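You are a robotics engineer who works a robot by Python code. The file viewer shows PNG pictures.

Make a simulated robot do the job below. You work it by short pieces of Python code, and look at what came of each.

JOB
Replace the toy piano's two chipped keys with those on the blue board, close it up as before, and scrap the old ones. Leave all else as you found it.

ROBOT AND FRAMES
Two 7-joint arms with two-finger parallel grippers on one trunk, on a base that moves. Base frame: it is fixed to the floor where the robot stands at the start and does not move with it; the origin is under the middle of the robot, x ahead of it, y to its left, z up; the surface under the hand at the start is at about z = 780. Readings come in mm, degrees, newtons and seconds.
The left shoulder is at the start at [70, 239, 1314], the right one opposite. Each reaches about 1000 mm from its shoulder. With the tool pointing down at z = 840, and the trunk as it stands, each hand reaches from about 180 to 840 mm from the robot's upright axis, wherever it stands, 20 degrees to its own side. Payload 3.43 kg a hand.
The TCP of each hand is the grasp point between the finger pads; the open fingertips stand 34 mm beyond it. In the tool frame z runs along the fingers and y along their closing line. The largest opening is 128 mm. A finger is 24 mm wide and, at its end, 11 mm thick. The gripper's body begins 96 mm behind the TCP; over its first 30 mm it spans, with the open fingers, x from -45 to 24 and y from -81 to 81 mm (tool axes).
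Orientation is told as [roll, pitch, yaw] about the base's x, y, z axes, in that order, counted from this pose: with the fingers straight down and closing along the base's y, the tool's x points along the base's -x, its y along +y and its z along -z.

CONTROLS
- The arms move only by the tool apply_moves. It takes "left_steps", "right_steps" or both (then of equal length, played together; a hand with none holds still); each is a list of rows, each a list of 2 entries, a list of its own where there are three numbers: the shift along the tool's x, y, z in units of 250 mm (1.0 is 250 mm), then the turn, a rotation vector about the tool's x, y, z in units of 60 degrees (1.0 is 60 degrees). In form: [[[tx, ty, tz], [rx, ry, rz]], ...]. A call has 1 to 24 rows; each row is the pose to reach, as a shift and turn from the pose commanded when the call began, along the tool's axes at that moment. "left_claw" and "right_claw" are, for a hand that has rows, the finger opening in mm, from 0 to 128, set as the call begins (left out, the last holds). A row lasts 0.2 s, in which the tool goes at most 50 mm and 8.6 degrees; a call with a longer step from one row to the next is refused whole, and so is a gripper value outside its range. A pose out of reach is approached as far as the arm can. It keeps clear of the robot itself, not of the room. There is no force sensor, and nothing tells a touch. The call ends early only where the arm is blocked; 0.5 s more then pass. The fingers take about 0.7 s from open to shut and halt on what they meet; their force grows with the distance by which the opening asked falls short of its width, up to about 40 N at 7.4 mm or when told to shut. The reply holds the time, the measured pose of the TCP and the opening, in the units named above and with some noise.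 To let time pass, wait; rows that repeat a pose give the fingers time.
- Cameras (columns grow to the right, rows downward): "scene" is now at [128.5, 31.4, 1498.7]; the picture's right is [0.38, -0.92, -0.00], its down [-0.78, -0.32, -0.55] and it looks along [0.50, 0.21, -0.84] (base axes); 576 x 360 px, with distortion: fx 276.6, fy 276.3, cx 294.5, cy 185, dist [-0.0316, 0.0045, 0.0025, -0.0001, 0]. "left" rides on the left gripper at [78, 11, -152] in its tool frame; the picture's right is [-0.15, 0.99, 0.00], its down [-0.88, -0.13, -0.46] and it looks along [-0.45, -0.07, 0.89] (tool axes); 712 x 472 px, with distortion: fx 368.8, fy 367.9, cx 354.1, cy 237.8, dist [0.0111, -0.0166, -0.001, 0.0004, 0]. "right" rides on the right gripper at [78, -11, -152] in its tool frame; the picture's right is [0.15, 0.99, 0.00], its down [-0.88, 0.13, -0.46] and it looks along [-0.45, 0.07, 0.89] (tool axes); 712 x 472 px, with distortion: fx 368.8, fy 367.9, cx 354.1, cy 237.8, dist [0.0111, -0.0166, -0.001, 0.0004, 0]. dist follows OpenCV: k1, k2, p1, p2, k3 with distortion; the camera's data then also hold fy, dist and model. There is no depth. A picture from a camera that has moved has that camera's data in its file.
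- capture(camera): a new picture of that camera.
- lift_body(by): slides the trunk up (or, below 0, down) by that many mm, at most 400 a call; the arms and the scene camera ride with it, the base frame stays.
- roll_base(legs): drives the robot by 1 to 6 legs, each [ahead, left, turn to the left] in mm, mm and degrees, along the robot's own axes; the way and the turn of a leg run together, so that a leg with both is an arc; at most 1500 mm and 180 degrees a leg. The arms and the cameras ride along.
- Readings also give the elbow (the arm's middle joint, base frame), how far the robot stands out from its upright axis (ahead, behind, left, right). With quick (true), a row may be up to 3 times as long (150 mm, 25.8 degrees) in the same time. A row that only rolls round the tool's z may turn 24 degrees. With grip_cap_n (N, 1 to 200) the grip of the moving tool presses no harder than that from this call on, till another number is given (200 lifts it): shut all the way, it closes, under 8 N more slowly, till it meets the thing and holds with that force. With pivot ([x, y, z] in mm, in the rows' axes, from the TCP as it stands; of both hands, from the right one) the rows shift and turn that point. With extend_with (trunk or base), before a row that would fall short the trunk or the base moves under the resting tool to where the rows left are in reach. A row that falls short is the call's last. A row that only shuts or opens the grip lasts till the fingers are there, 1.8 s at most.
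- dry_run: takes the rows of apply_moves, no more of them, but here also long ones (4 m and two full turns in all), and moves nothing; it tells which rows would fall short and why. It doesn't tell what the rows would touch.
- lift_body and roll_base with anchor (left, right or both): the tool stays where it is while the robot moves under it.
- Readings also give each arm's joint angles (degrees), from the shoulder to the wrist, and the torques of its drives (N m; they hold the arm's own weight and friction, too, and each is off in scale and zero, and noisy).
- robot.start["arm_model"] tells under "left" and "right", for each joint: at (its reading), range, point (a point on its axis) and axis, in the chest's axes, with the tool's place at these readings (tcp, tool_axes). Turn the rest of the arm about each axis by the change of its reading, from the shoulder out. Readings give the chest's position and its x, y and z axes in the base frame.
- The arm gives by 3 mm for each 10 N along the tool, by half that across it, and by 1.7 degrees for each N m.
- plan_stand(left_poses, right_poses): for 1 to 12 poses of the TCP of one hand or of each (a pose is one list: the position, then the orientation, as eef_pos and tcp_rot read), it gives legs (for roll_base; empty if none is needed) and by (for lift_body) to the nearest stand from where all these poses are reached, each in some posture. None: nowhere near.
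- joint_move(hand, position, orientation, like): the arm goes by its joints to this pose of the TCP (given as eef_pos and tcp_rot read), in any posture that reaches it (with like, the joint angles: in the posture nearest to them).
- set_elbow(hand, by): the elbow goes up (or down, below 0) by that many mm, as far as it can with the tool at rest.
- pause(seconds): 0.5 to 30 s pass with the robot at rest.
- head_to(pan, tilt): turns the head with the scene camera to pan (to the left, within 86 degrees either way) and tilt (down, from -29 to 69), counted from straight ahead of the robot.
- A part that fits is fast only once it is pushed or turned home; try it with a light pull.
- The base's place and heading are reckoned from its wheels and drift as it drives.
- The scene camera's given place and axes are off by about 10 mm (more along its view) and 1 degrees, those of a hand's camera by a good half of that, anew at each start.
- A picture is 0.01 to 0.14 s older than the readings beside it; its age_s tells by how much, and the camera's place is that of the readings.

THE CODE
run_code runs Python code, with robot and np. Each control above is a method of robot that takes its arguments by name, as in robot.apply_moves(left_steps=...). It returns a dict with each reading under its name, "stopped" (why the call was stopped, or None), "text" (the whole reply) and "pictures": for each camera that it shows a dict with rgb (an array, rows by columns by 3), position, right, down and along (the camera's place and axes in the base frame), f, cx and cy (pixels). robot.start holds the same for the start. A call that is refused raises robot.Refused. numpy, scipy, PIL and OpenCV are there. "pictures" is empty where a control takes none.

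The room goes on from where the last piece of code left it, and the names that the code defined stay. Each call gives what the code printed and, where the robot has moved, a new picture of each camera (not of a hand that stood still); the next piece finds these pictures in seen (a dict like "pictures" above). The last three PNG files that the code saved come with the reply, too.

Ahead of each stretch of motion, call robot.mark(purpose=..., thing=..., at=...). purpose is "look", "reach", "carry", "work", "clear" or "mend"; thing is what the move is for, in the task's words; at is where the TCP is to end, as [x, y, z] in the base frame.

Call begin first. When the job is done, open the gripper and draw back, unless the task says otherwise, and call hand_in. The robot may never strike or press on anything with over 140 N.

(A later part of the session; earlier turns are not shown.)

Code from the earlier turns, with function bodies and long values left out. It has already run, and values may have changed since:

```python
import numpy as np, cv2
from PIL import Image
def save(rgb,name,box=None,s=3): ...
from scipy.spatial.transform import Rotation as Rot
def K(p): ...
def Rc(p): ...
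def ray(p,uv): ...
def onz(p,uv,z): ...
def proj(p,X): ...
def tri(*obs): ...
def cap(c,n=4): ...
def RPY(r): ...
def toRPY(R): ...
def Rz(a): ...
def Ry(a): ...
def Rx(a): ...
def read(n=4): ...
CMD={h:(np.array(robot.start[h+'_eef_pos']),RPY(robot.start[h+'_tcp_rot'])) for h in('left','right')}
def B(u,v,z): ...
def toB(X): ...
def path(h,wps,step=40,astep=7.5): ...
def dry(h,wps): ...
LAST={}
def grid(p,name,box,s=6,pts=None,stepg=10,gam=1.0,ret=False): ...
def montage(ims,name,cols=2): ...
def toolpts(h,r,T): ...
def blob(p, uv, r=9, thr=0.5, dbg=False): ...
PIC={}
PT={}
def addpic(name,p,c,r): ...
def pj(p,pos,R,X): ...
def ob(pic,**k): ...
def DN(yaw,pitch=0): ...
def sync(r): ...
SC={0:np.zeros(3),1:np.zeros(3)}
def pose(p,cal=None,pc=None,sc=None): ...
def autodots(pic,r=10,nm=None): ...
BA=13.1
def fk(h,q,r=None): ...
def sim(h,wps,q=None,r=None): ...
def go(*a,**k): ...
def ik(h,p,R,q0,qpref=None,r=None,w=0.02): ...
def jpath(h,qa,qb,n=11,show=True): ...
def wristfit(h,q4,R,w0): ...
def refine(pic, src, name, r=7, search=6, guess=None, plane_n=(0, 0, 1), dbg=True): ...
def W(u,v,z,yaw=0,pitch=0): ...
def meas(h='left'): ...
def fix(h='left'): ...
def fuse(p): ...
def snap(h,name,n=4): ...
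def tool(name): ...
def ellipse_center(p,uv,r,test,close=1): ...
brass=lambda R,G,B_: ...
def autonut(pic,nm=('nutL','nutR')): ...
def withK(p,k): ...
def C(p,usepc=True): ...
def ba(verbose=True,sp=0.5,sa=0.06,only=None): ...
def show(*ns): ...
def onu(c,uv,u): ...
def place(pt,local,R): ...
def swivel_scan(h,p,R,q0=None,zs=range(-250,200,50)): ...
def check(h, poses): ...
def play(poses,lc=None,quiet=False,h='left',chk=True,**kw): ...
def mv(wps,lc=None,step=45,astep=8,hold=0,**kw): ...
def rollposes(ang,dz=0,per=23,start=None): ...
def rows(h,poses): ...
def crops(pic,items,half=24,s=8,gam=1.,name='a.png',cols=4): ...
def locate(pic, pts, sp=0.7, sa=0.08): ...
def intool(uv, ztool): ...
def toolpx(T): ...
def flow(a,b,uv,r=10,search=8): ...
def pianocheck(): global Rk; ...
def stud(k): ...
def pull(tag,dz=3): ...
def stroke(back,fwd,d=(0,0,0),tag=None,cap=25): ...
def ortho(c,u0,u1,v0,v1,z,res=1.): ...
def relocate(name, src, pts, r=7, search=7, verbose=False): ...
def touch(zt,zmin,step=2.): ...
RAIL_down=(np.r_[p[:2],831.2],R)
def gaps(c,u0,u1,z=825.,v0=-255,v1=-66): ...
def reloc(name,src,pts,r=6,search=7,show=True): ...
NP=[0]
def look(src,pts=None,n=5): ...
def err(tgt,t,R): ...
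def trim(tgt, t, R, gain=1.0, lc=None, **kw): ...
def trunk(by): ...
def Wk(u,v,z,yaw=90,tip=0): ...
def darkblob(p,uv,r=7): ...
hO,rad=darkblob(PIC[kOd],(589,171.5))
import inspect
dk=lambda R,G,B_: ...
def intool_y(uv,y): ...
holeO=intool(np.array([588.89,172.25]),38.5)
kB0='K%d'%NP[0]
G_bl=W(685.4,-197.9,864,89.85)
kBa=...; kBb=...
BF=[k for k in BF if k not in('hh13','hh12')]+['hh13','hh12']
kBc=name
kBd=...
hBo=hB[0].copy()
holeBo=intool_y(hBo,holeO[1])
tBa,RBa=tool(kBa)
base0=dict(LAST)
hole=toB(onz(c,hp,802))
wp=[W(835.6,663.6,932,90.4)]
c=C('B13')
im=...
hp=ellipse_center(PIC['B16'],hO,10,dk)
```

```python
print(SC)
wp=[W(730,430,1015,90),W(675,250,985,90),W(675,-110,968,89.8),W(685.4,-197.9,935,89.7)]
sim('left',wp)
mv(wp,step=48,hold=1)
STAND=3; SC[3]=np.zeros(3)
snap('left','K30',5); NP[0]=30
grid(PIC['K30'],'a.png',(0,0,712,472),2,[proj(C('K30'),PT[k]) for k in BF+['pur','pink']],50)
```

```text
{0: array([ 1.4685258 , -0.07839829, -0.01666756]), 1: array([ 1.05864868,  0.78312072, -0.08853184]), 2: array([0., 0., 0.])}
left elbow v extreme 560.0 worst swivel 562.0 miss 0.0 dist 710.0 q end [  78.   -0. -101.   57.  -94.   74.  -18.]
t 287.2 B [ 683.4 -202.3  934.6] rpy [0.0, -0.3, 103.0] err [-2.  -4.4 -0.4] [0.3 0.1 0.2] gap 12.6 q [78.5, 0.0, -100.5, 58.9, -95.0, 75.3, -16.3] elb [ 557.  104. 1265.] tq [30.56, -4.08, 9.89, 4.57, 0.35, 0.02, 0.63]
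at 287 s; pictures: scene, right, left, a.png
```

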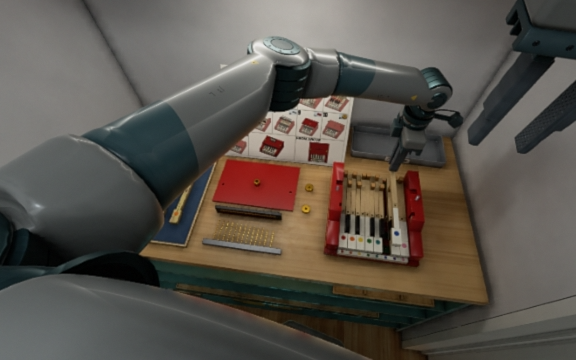

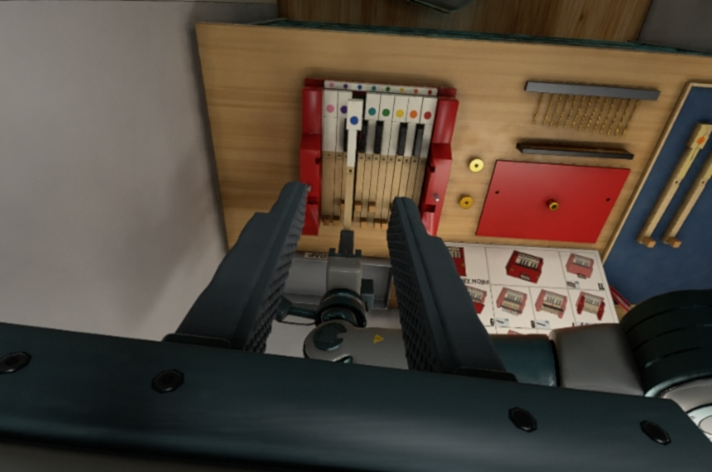

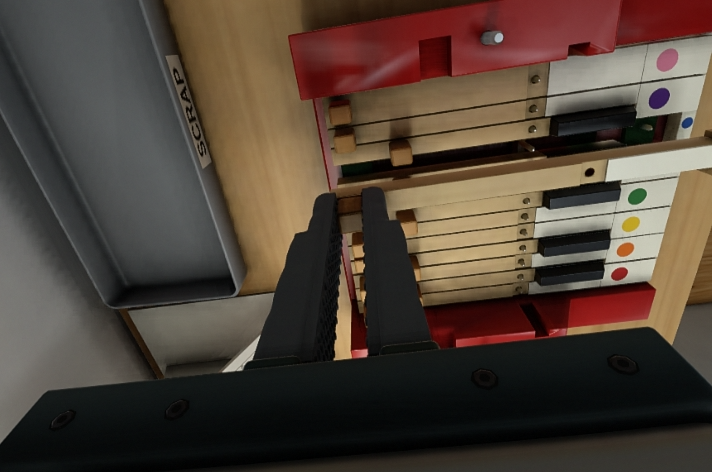

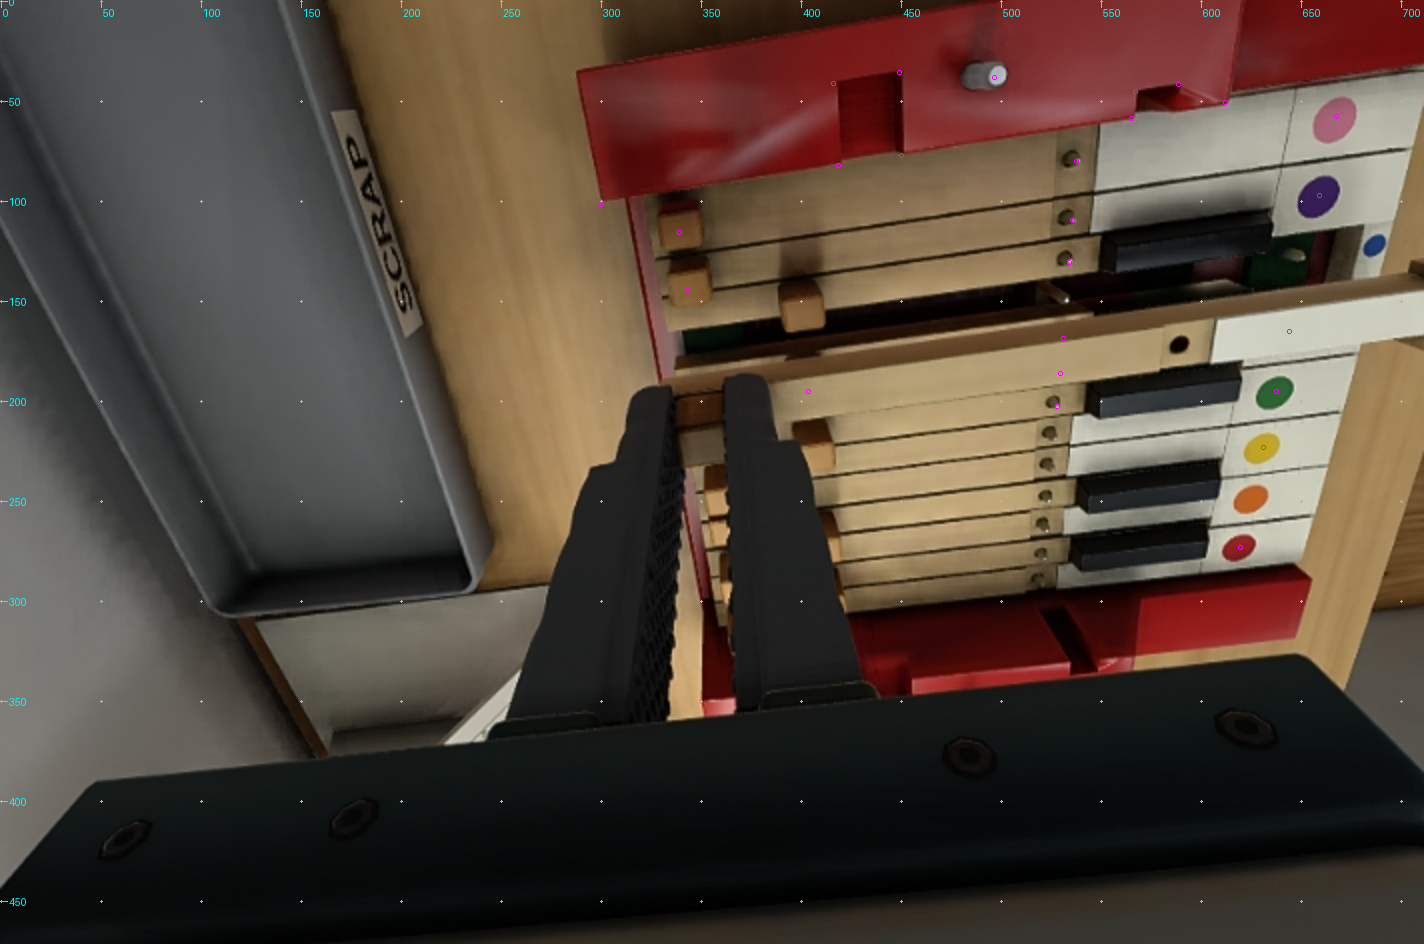

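```python
src=inspect.getsource(reloc).replace("[.08]*3+[PS]*3","[.08,.08,.25]+[PS]*3"); exec(src)
BF2=[k for k in BF if k not in('q9','q8','teal','hh9')]
t,R=reloc('K30',[kBd,kBc,kB0],BF2)
def toolortho(name,z=38.5,res=.1):
    c=C('L15'); t,R=tool('L15'); ys=np.arange(-20,200,res*4); xs=np.arange(16,-16,-res); Y,X=np.meshgrid(ys,xs)
    P=np.stack([X,Y,np.full(X.shape,z)],-1).reshape(-1,3)@R.T+t; uv=pj(c,c['position'],Rc(c),P).reshape(*X.shape,2).astype(np.float32)
    return cv2.remap(PIC[name]['rgb'],uv[...,0],uv[...,1],cv2.INTER_CUBIC),xs,ys
ims=[]
for k in(kBd,'B8','B17','K30'):
    im,xs,ys=toolortho(k); ims.append(Image.fromarray(cv2.resize(im,None,fx=2,fy=1)))
    out=[]
    for y0,y1 in((28,45),(60,80),(95,115),(140,160),(165,185)):
        pr=im[:,(ys>y0)&(ys<y1)].astype(float).sum(2).mean(1); g=np.abs(np.gradient(cv2.GaussianBlur(pr[None],(0,0),3)[0])); m=(xs<-3)&(xs>-10)
        w=np.clip(g*m-.5*(g*m).max(),0,None); out.append((w*xs).sum()/w.sum())
    print(k,np.round(out,2),'slope deg',np.degrees(np.polyfit([36,70,105,150,175],out,1)[0]).round(2))
montage(ims,'a.png',1)
hNb=ellipse_center(PIC['K30'],hO,10,dk)[0]; holeNb=intool_y(hNb,holeO[1]); print(hNb,holeNb,holeBo)
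```

```text
K30 18 pts rms 0.15 bad [] pc [-0.   -0.02 -0.37  0.87  0.87  0.19] tool [ 683.81 -201.28  935.03] [-1.000e-02 -2.900e-01  9.033e+01]
K18 [-7.09 -9.95 -9.82 -9.41 -8.43] slope deg -0.34
B8 [-6.73 -6.67 -6.62 -6.53 -6.46] slope deg 0.11
B17 [-5.72 -5.75 -5.77 -5.81 -5.8 ] slope deg -0.04
K30 [-5.78 -5.89 -5.86 -8.47 -8.23] slope deg -1.23
[589.10843939 171.99696117] [  0.89309053 127.46740029  38.34148072] [  0.21287701 127.46740029  38.29159092]
at 287 s; pictures: a.png
```

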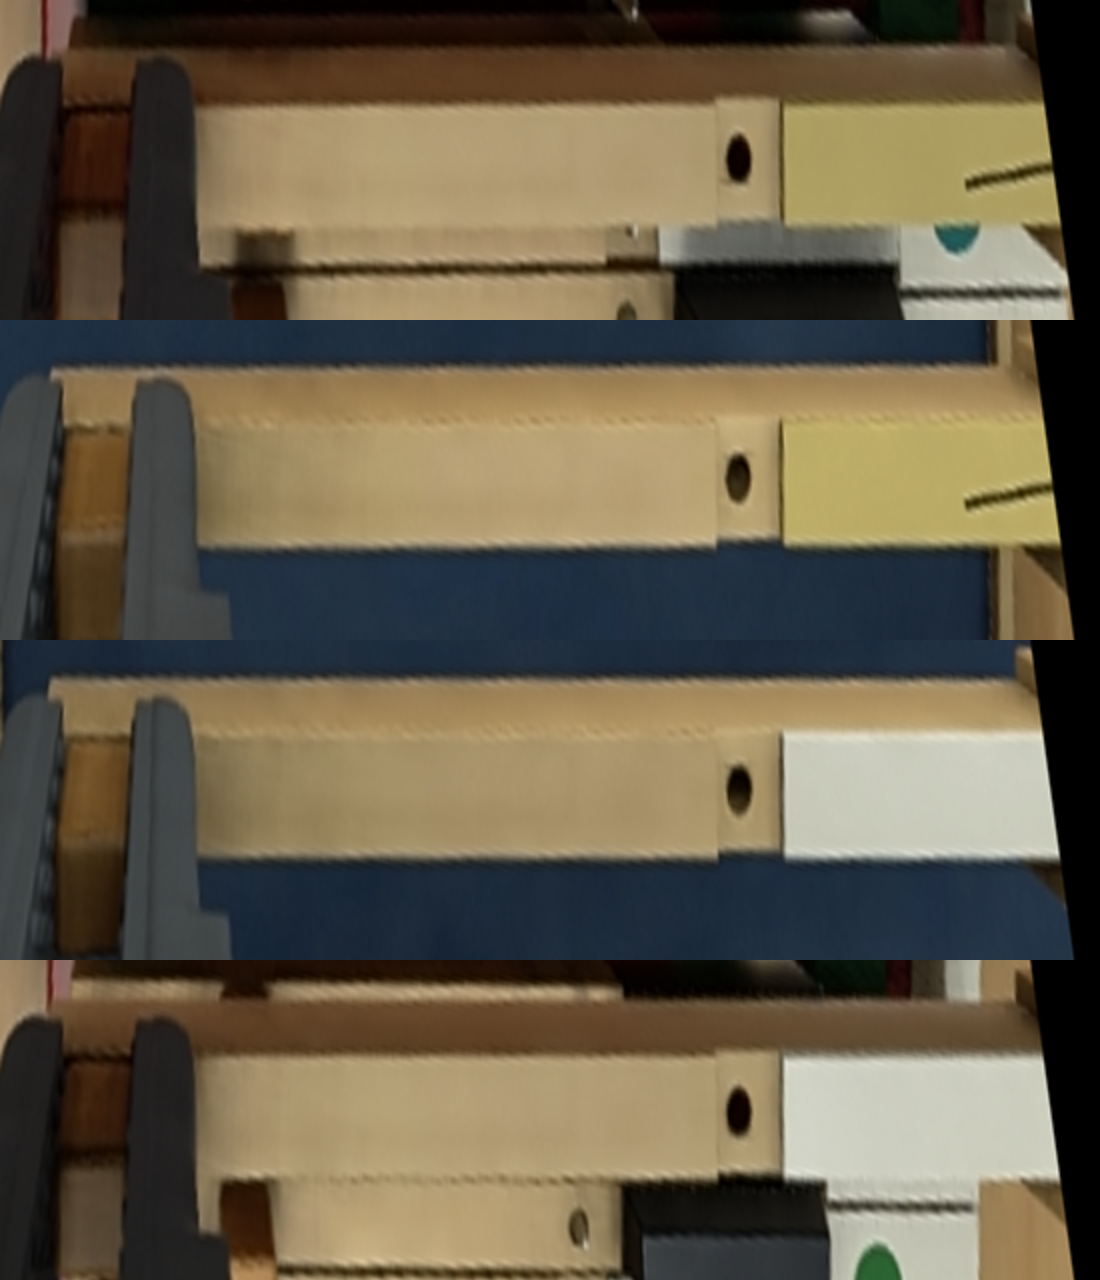

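```python
pinB=tBa+RBa@holeBo
T_bl=place(pinB,holeNb,W(0,0,0,89.88)[1])
tg=(T_bl[0]+[0,0,44],T_bl[1]); p,Rc_=CMD['left']
dR=Rot.from_matrix(tg[1]@R.T).as_matrix(); off=tg[0]-t; print(toB(off))
play([(p+off*[1,1,.5],dR@Rc_),(p+off,dR@Rc_),(p+off,dR@Rc_)])
name,t,R=look([kBd,kBc,kB0],BF2); kCa=name
hp=ellipse_center(PIC[name],hO,10,dk)[0]
print(err(tg,t,R),hp,'hole',toB(t+R@intool_y(hp,holeO[1])).round(2),toB(pinB).round(2))
```

```text
[  1.64974309   4.5593348  -26.96963601]
t 288.0 B [ 687.8 -193.5  907.1] rpy [-0.2, 0.2, 102.6] err [ 0.8 -0.2 -0.9] [ 0.1 -0.2  0.3] gap 12.6 q [76.2, 0.1, -101.1, 56.8, -96.0, 72.9, -18.4] elb [ 551.  105. 1246.] tq [30.91, -5.08, 9.43, 4.21, 0.22, -0.01, 0.67]
K31 19 pts rms 0.22 bad ['nRBi'] pc [-0.02 -0.05 -0.37  1.38  0.01  0.38] tool [ 687.94 -194.58  907.74] [-8.000e-02  1.600e-01  8.984e+01]
(array([ 2.47563474,  2.13652207, -0.31600279]), array([-0.15809201, -0.07798967, -0.04176484])) [589.11248159 171.96230159] hole [ 560.52 -195.24  869.23] [ 557.99 -197.34  825.72]
at 288 s; pictures: scene, left
```

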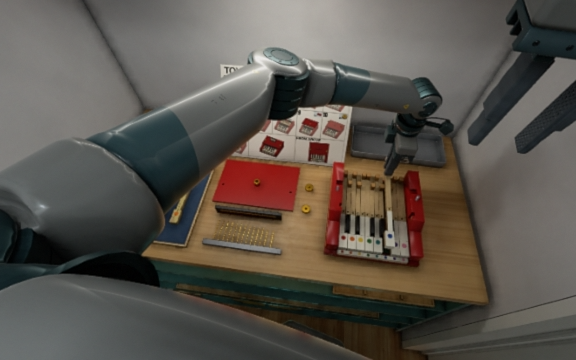

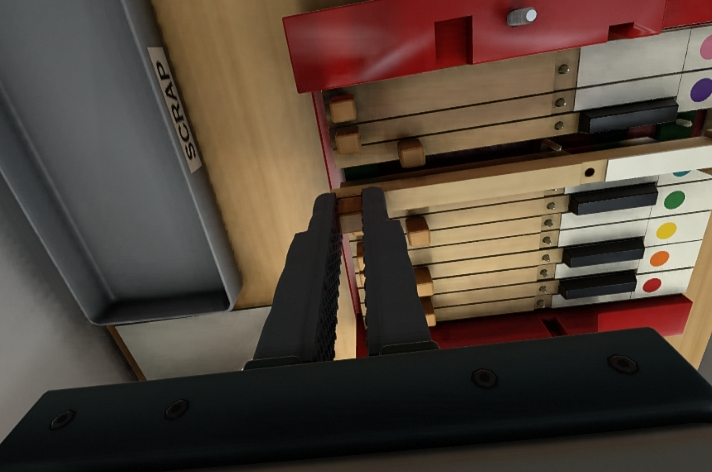

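```python
tg=(T_bl[0]+[0,0,42],T_bl[1])
trim(tg,t,R)
name,t,R=look([kBd,kBc,kB0],BF2); kCb=name
hp=ellipse_center(PIC[name],hO,10,dk)[0]
print(err(tg,t,R),hp,'hole',toB(t+R@intool_y(hp,holeO[1])).round(2),toB(pinB).round(2))
```

```text
K32 19 pts rms 0.16 bad [] pc [-0.06 -0.04 -0.32  1.88  1.04  1.09] tool [ 685.52 -196.51  906.35] [-0.13  0.21 89.82]
(array([0.05929555, 0.21069911, 0.29412427]), array([-0.20974095, -0.12843971, -0.05617449])) [589.11612692 171.9652437 ] hole [ 558.14 -197.17  867.73] [ 557.99 -197.34  825.72]
at 289 s; pictures: scene
```

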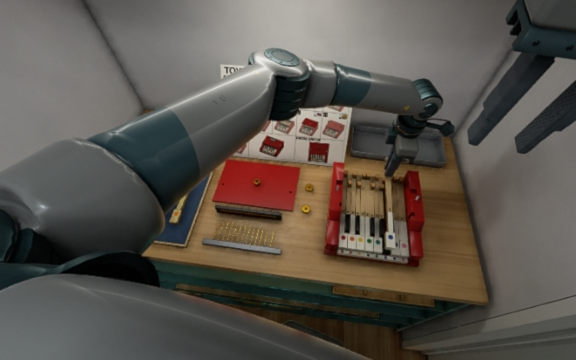

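```python
trunk(-18)
name,t,R=look([kBc,kBd,kB0],BF2); kCc=name
hp=ellipse_center(PIC[name],hO,10,dk)[0]; H=t+R@intool_y(hp,holeO[1])
print(err(T_bl,t,R),hp,'hole',toB(H).round(2),toB(pinB).round(2))
if np.abs(toB(H-pinB)[:2]).max()<.7:
    trunk(-13)
    name,t,R=look([kBb,kBc,kB0],BF2); kCd=name
    hp=ellipse_center(PIC[name],hO,10,dk)[0]; H=t+R@intool_y(hp,holeO[1])
    print(err(T_bl,t,R),hp,'hole',toB(H).round(2))
montage([grid(PIC[k],None,(520,90,712,230),5,None,20,0.7,True) for k in(kBb,name)]+[grid(PIC[k],None,(300,130,492,270),5,None,20,0.7,True) for k in(kBb,name)],'a.png',2)
```

```text
trunk -18 t 289.9 stopped None chest dz -14.2 B [ 685.3 -197.5  887.4] tq [31.16, -4.48, 9.61, 3.84, 0.27, -0.06, 0.63] travel [-818.0, 122.0]
K33 21 pts rms 0.26 bad ['hh12'] pc [-0.01 -0.06 -0.32  0.49  0.31  0.32] tool [ 685.15 -196.94  888.89] [-0.18  0.16 89.82]
(array([-0.31345999, -0.21878509, 24.83006995]), array([-0.16052725, -0.17924537, -0.06017344])) [589.10957092 171.95116838] hole [ 557.8  -197.56  850.14] [ 557.99 -197.34  825.72]
trunk -13 t 290.6 stopped None chest dz -14.6 B [ 685.5 -198.6  875.7] tq [32.03, -4.28, 9.3, 4.48, 0.19, -0.01, 0.63] travel [-805.0, 135.0]
K34 18 pts rms 0.19 bad ['hh12'] pc [-0.07 -0.02 -0.22  0.81  1.21 -0.35] tool [ 685.38 -197.49  875.46] [-0.09  0.13 89.75]
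(array([-0.08542932, -0.77555268, 11.39818038]), array([-0.13052756, -0.08594273, -0.13436767])) [589.0896913  171.96425144] hole [ 557.96 -197.92  836.9 ]
at 291 s; pictures: scene, right, left, a.png
```

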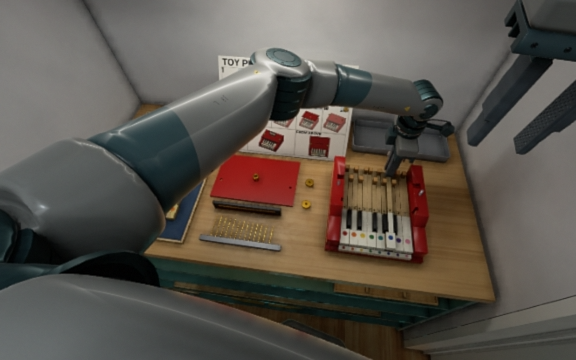

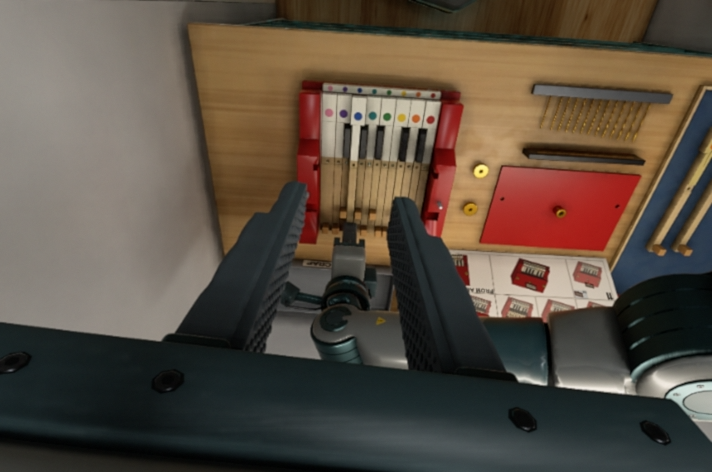

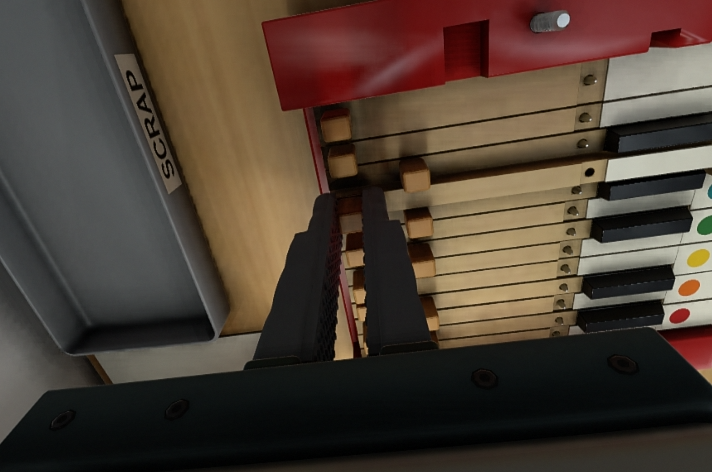

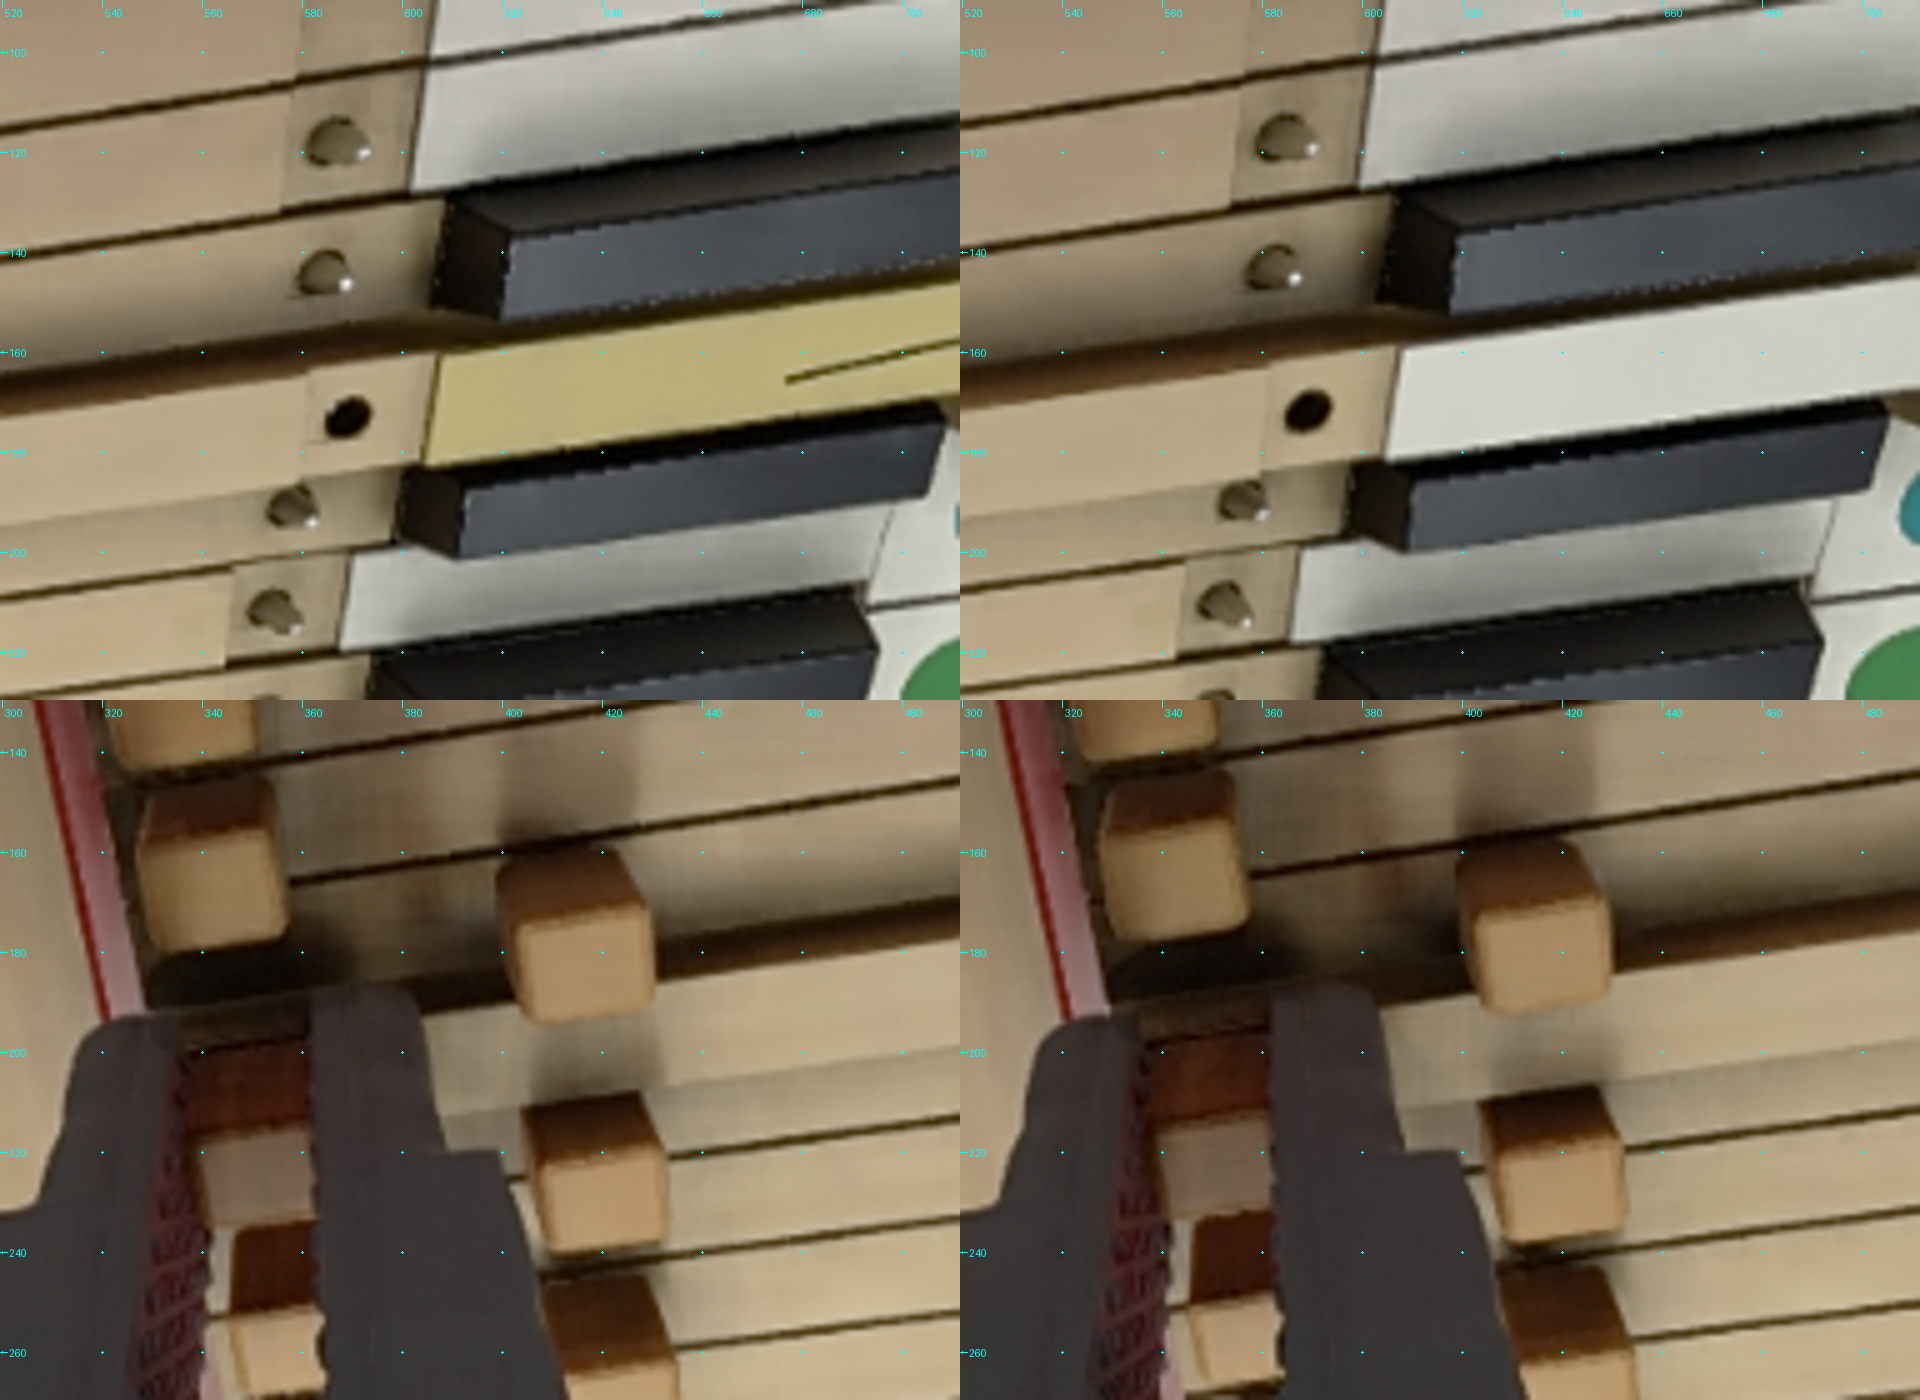

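```python
trunk(-11)
name,t,R=look([kBa,kBb,kB0],BF2); kCe=name
print(err(T_bl,t,R))
montage([grid(PIC[k],None,(520,90,712,230),5,None,20,0.7,True) for k in(kBa,name)]+[grid(PIC[k],None,(300,130,492,270),5,None,20,0.7,True) for k in(kBa,name)],'a.png',2)
```

```text
trunk -11 t 291.6 stopped None chest dz -10.7 B [ 685.1 -198.   864.3] tq [31.16, -4.93, 9.53, 3.81, 0.26, 0.2, 0.62] travel [-794.0, 146.0]
K35 18 pts rms 0.2 bad ['hh12'] pc [-0.03 -0.02 -0.27  1.03  0.96  0.42] tool [ 685.54 -197.08  864.67] [-7.000e-02  5.000e-02  8.977e+01]
(array([ 0.07496511, -0.36558208,  0.61026081]), array([-0.05215928, -0.07151811, -0.11053176]))
at 292 s; pictures: scene, right, left, a.png
```

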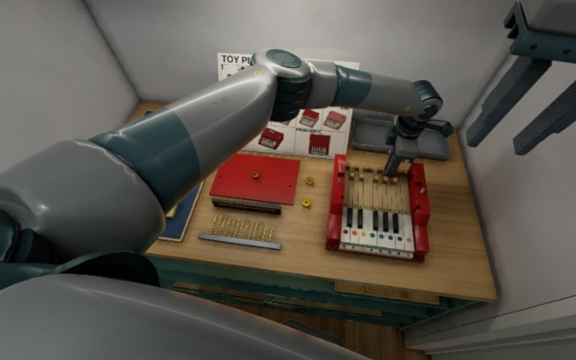

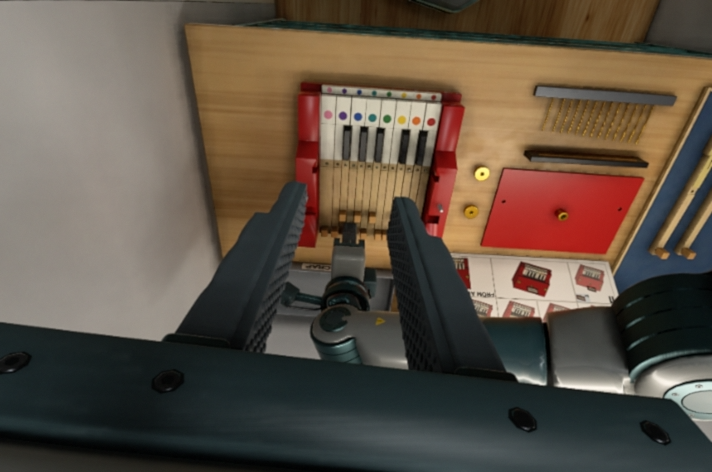

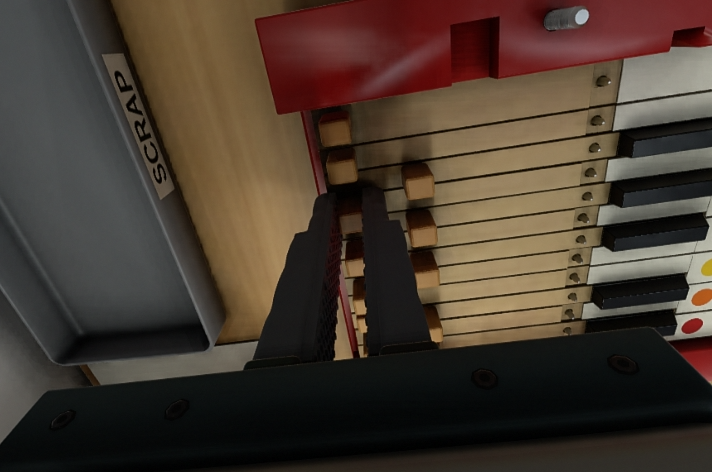

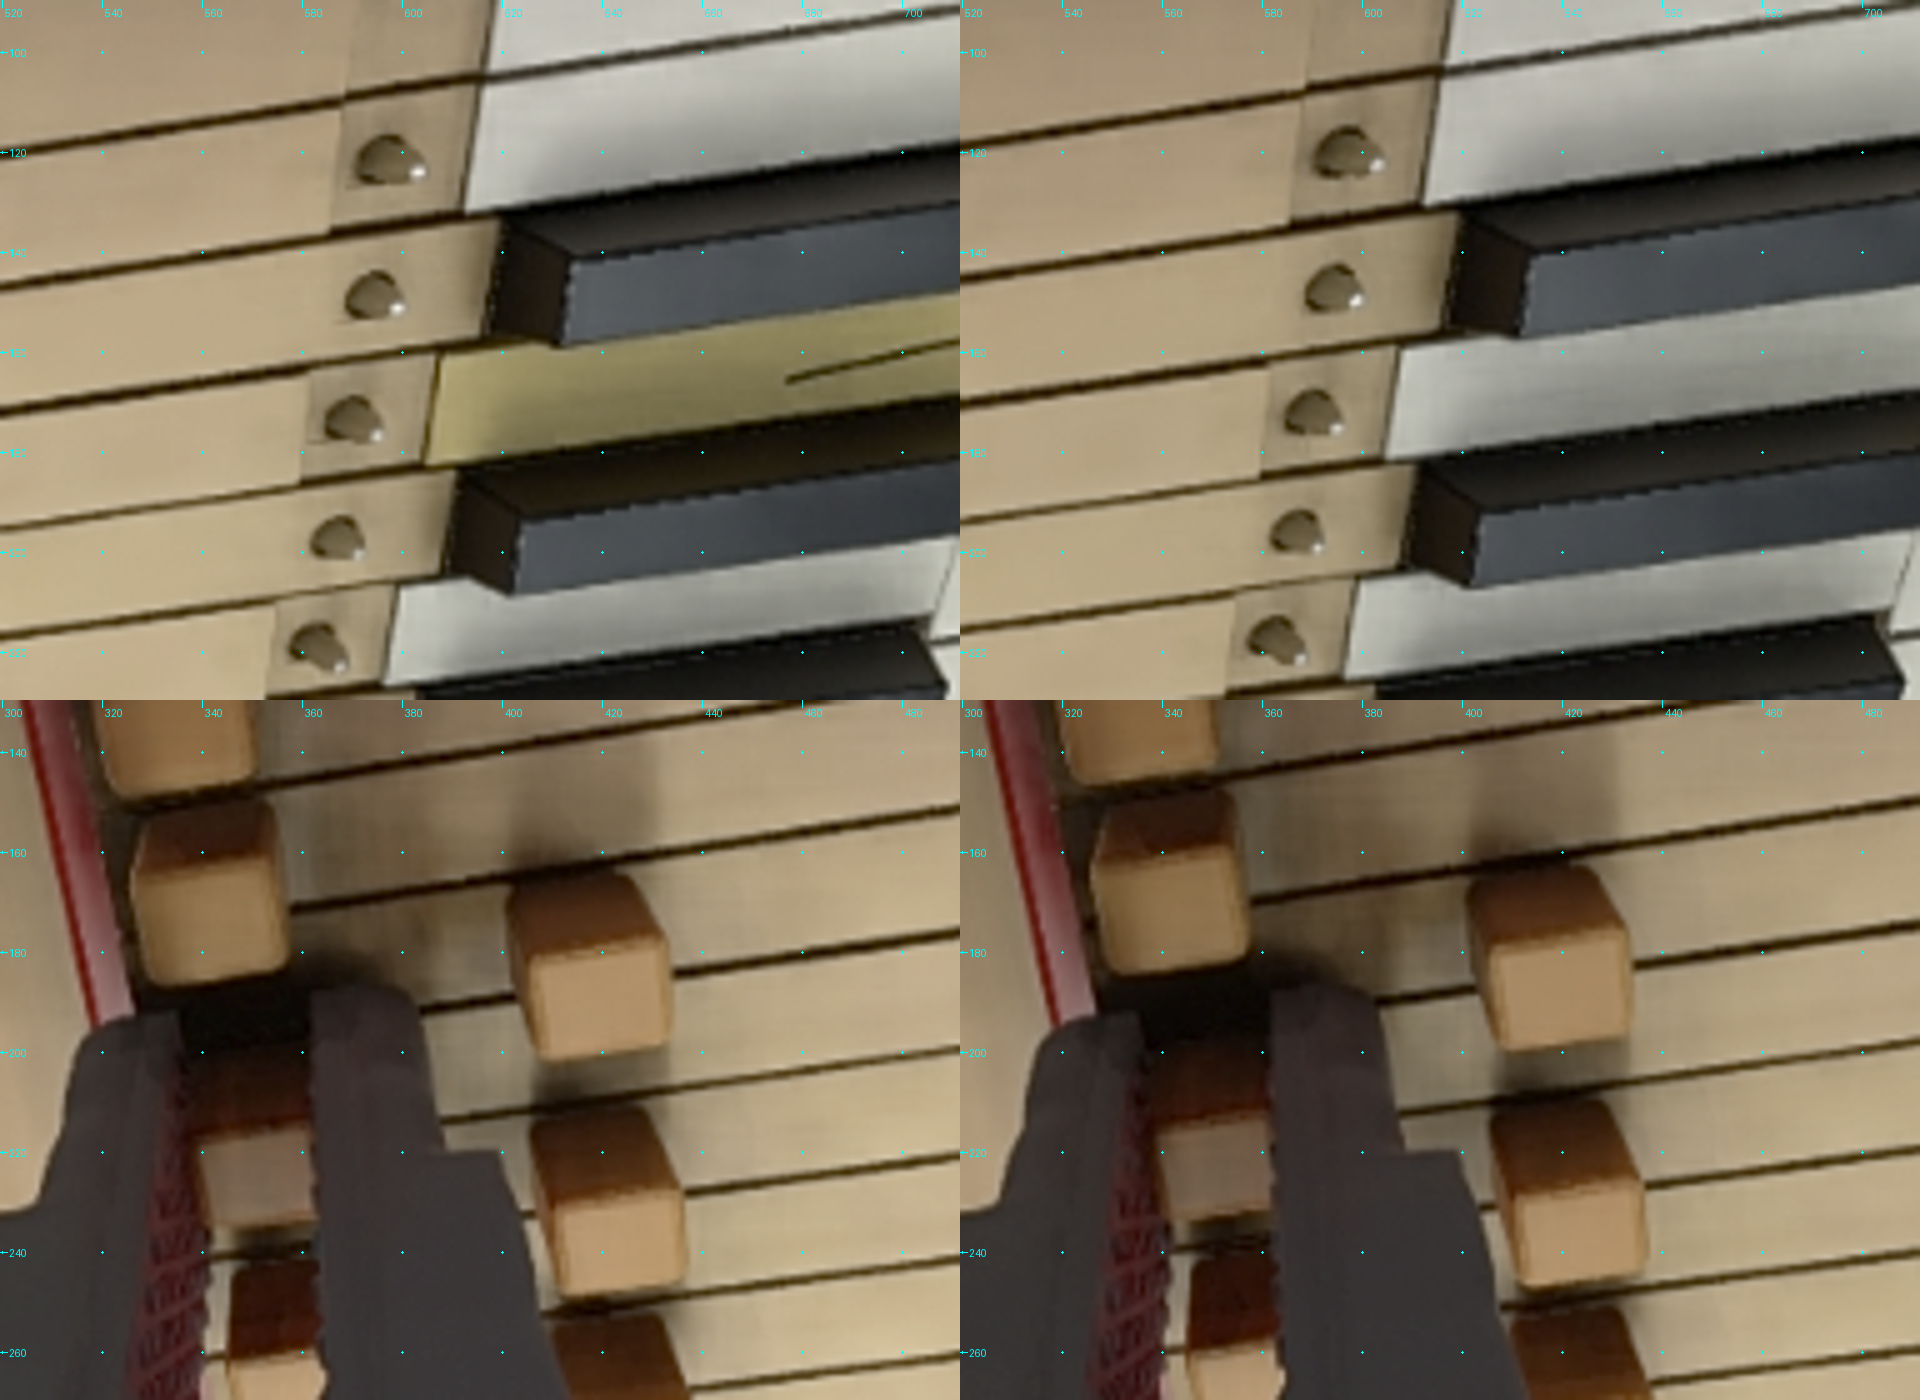

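```python
robot.mark(purpose="clear",thing="new blue key",at=[float(x) for x in B(685.5,-197,893)])
play([CMD['left']],lc=24,quiet=True)
p,Rr=CMD['left']
mv([(p+[0,0,32],Rr)],step=16,quiet=True)
robot.mark(purpose="reach",thing="stop rail",at=[float(x) for x in RAIL_down[0]])
print(toB(tool('L56')[0]),toRPY(Rz(-BA)@tool('L56')[1]),[ (k,toB(tool(k)[0]).round(1)) for k in('L46','L47','L48','L49','L50','L51','L52','L53','L54','L55')])
mv([W(640,-165,935,90),W(590,-120,945,90)],hold=0)
name,t,R=look(['K30',kBd,'K5','L56'],['red','yel','grn','teal','pur','pink','q13','q12','q11','q9','q8','q7','p1','p2','p4','p5','ckLFi','sLBo','sLFo','studL']); kDa=name
save(PIC[name]['rgb'],'a.png',None,2)
montage([Image.fromarray(PIC[k]['rgb']) for k in('L46','L47','L48','L49','L50','L51','L53','L54')],'b.png',2)
```

```text
[ 683.95973806 -103.0979747   896.66061385] [ 3.91436303e-02 -1.12507752e-01  8.98295263e+01] [('L46', array([ 557.2, -161.2,  934.7])), ('L47', array([ 554.2, -161.6,  885.1])), ('L48', array([ 554.8, -161.1,  884.5])), ('L49', array([ 554.1, -161.5,  896.9])), ('L50', array([ 553.3, -162.9,  927.4])), ('L51', array([ 552.9, -163.3,  953.4])), ('L52', array([529.6, 206.2, 831.9])), ('L53', array([529.7, 206.5, 832.6])), ('L54', array([530.2, 205.6, 880.7])), ('L55', array([ 607.6, -102.8,  915.9]))]
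t 294.5 B [ 591.5 -121.9  945.6] rpy [0.1, -0.1, 103.1] err [ 1.5 -1.9  0.6] [0.1 0.1 0. ] gap 23.9 q [83.4, 14.6, -101.5, 94.8, -97.8, 77.4, 4.7] elb [ 585.  208. 1264.] tq [28.68, -2.77, 11.13, 4.51, 0.35, 0.14, 0.65]
K36 10 pts rms 0.65 bad ['q7', 'p1', 'ckLFi'] pc [ 0.03  0.02  0.04  3.01 -1.97  4.61] tool [ 593.25 -124.99  950.2 ] [ 8.000e-02 -1.000e-02  8.998e+01]
at 294 s; pictures: scene, left, a.png, b.png
```

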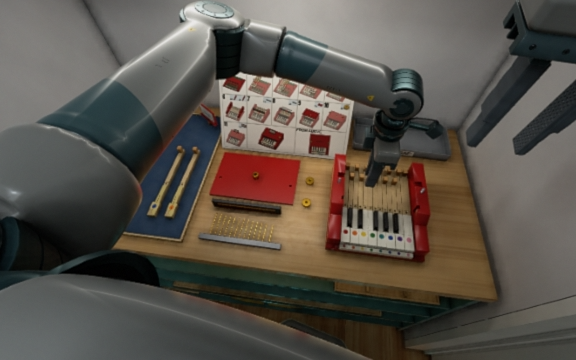

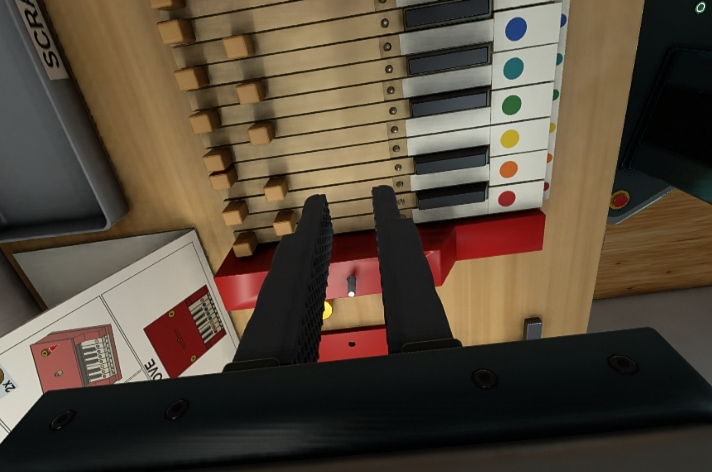

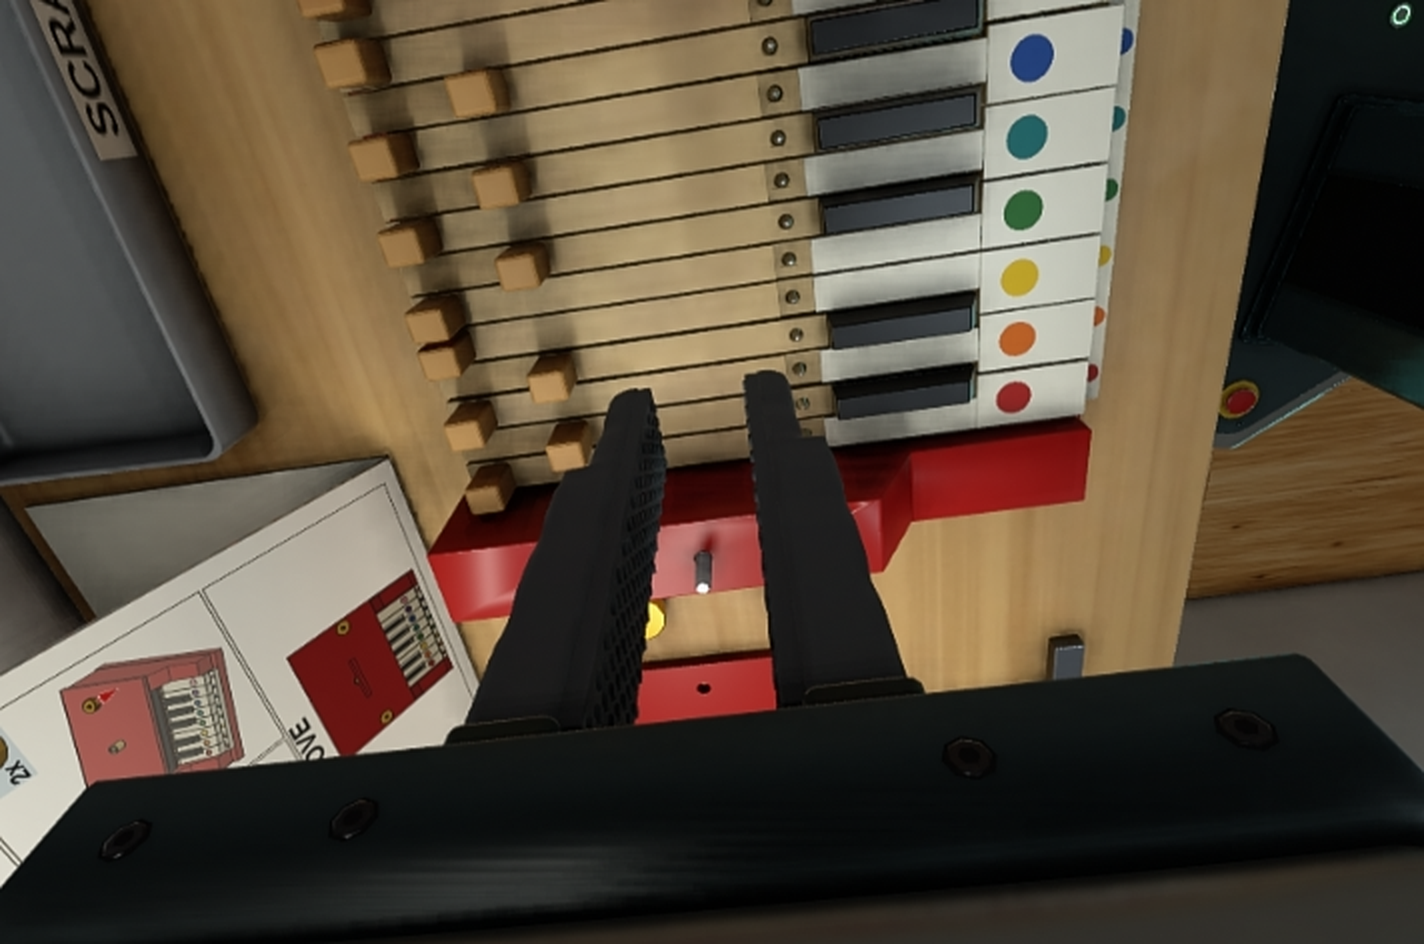

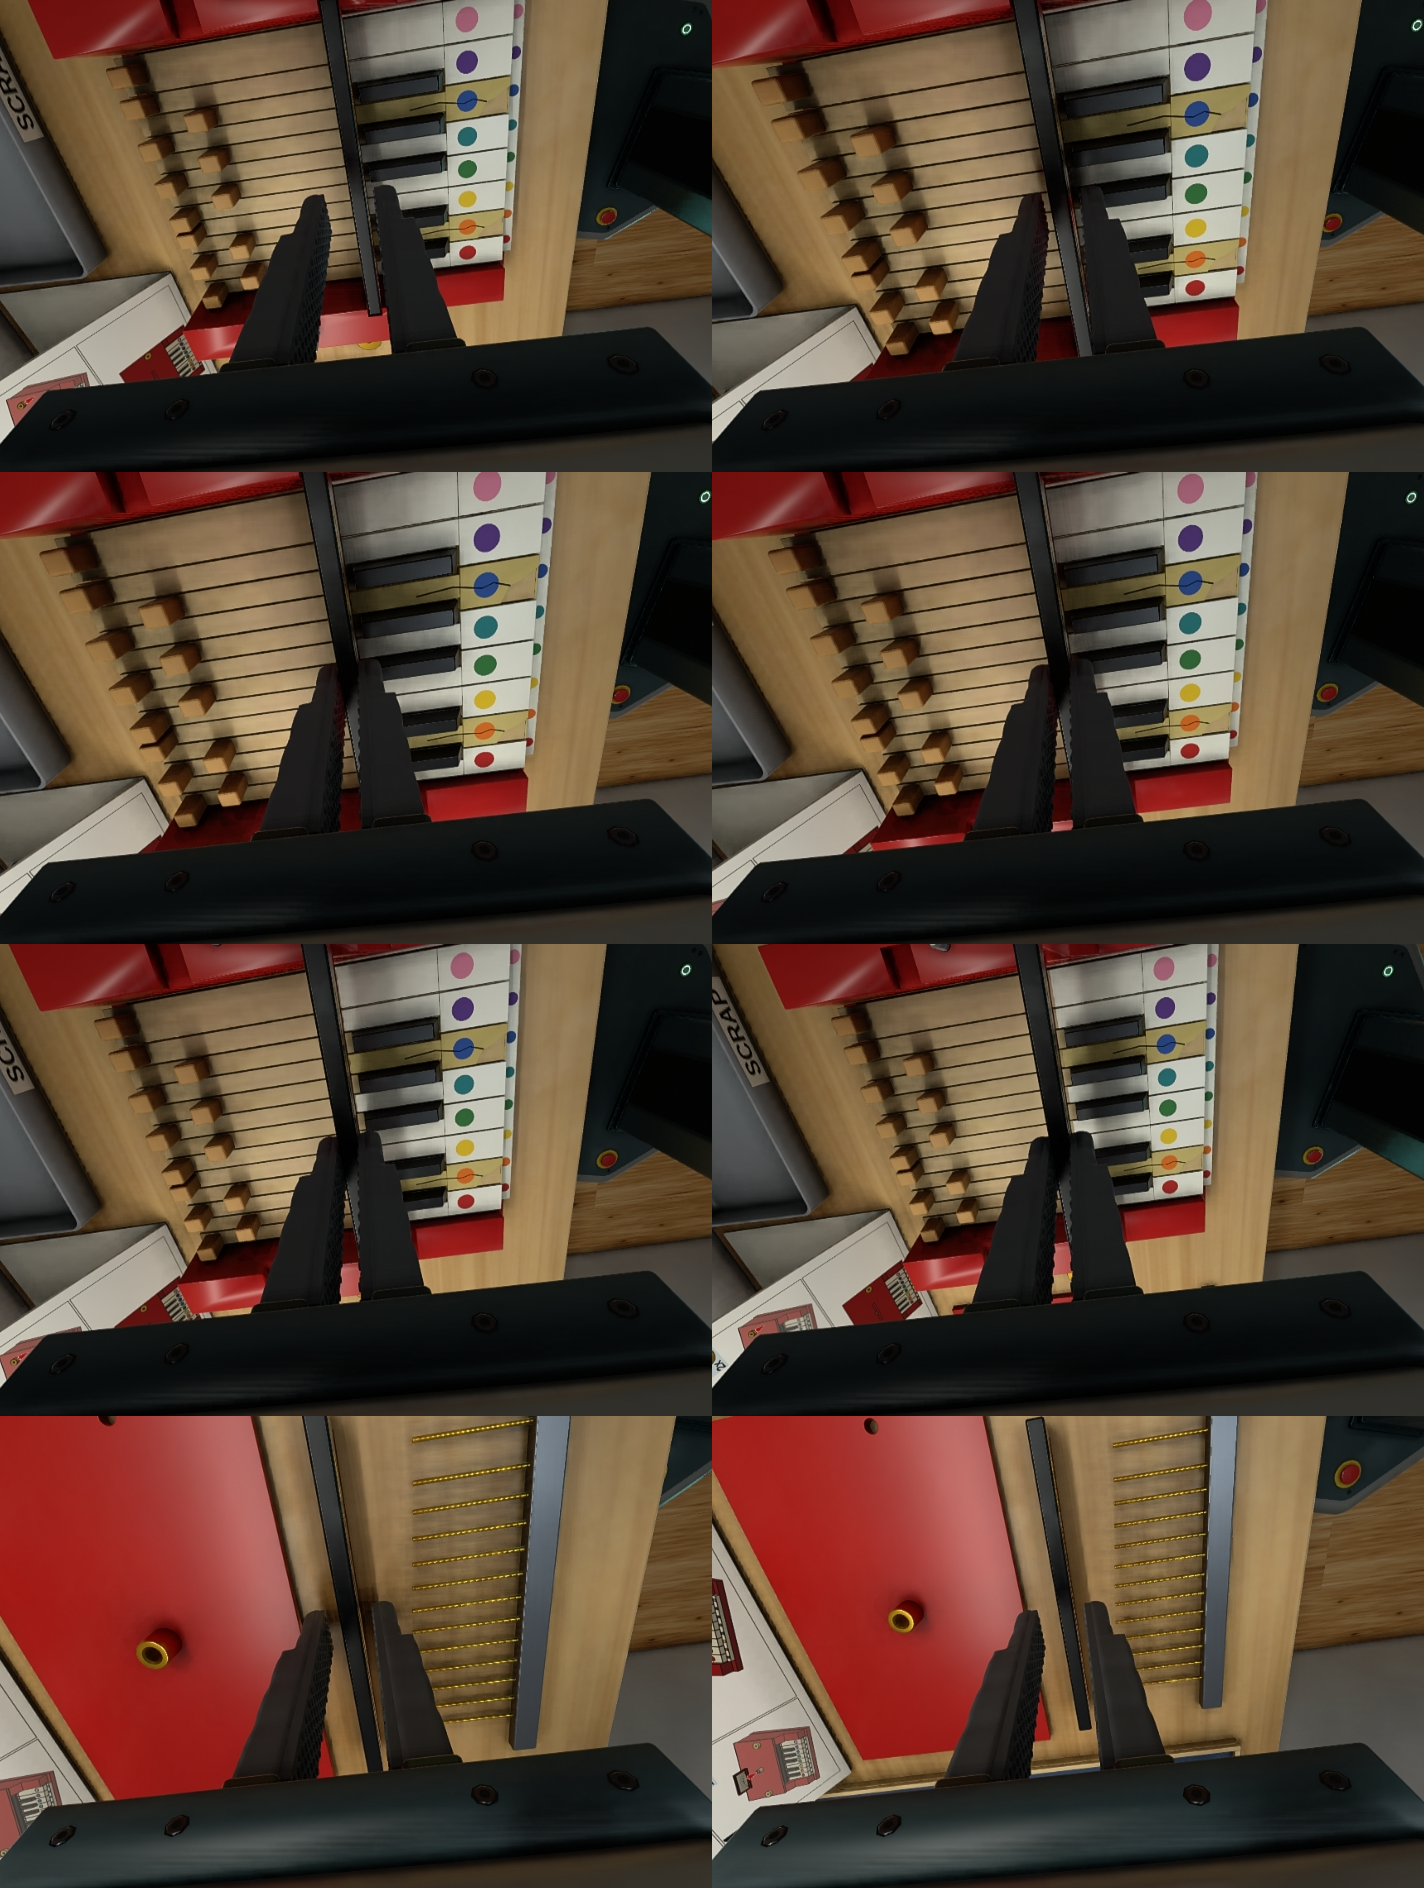

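```python
c=C(kDa)
for n,uv in dict(blue=(516,29),teal=(513.5,68),grn=(511.5,105),yel=(509.5,138.5),org=(508.5,169.5),red=(506.5,198.5)).items():
    b=blob(PIC[kDa],uv,15); print(n,toB(onz(c,b,827)).round(2))
def mk(ref,pre,items):
    out=[]; c=C(ref)
    for i,(x,y,z) in enumerate(items):
        k='%s%d'%(pre,i); PT[k]=onz(c,np.array([x,y],float),z); ob(ref,**{k:(x,y)}); out.append(k)
    return out
wp=[W(560,20,945,90),W(531,190,915,90),W(530.2,205.6,880,89.8)]
sim('left',wp)
mv(wp,hold=1)
snap('left','K37',5); NP[0]=37
grid(PIC['L54'],'a.png',(0,0,712,400),2,None,20); grid(PIC['K37'],'b.png',(0,0,712,400),2,None,20)
print([(k,toRPY(Rz(-BA)@tool(k)[1]).round(2)) for k in('L48','L52','L53','L54')])
```

```text
blue [ 475.39 -196.93  827.  ]
teal [ 475.94 -173.46  827.  ]
grn [ 476.11 -149.65  827.  ]
yel [ 476.28 -125.78  827.  ]
org [ 476.18 -102.24  827.  ]
red [476.63 -77.94 827.  ]
left elbow v extreme 509.0 worst swivel 524.0 miss 0.0 dist 546.0 q end [  79.   58. -112.  124. -114.   68.   -5.]
t 297.8 B [531.9 200.5 881.2] rpy [0.1, -0.1, 103.1] err [ 1.7 -5.1  1.2] [0.1 0.1 0.2] gap 23.9 q [79.0, 57.4, -111.8, 124.5, -113.8, 68.6, -4.1] elb [ 478.  507. 1254.] tq [19.4, -0.41, 9.42, 6.14, 0.29, 0.08, 0.65]
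[('L48', array([ 0.  , -0.2 , 89.53])), ('L52', array([3.20e-01, 6.00e-02, 9.04e+01])), ('L53', array([4.700e-01, 8.000e-02, 9.033e+01])), ('L54', array([ 0.35,  0.26, 90.29]))]
at 298 s; pictures: scene, left, a.png, b.png
```

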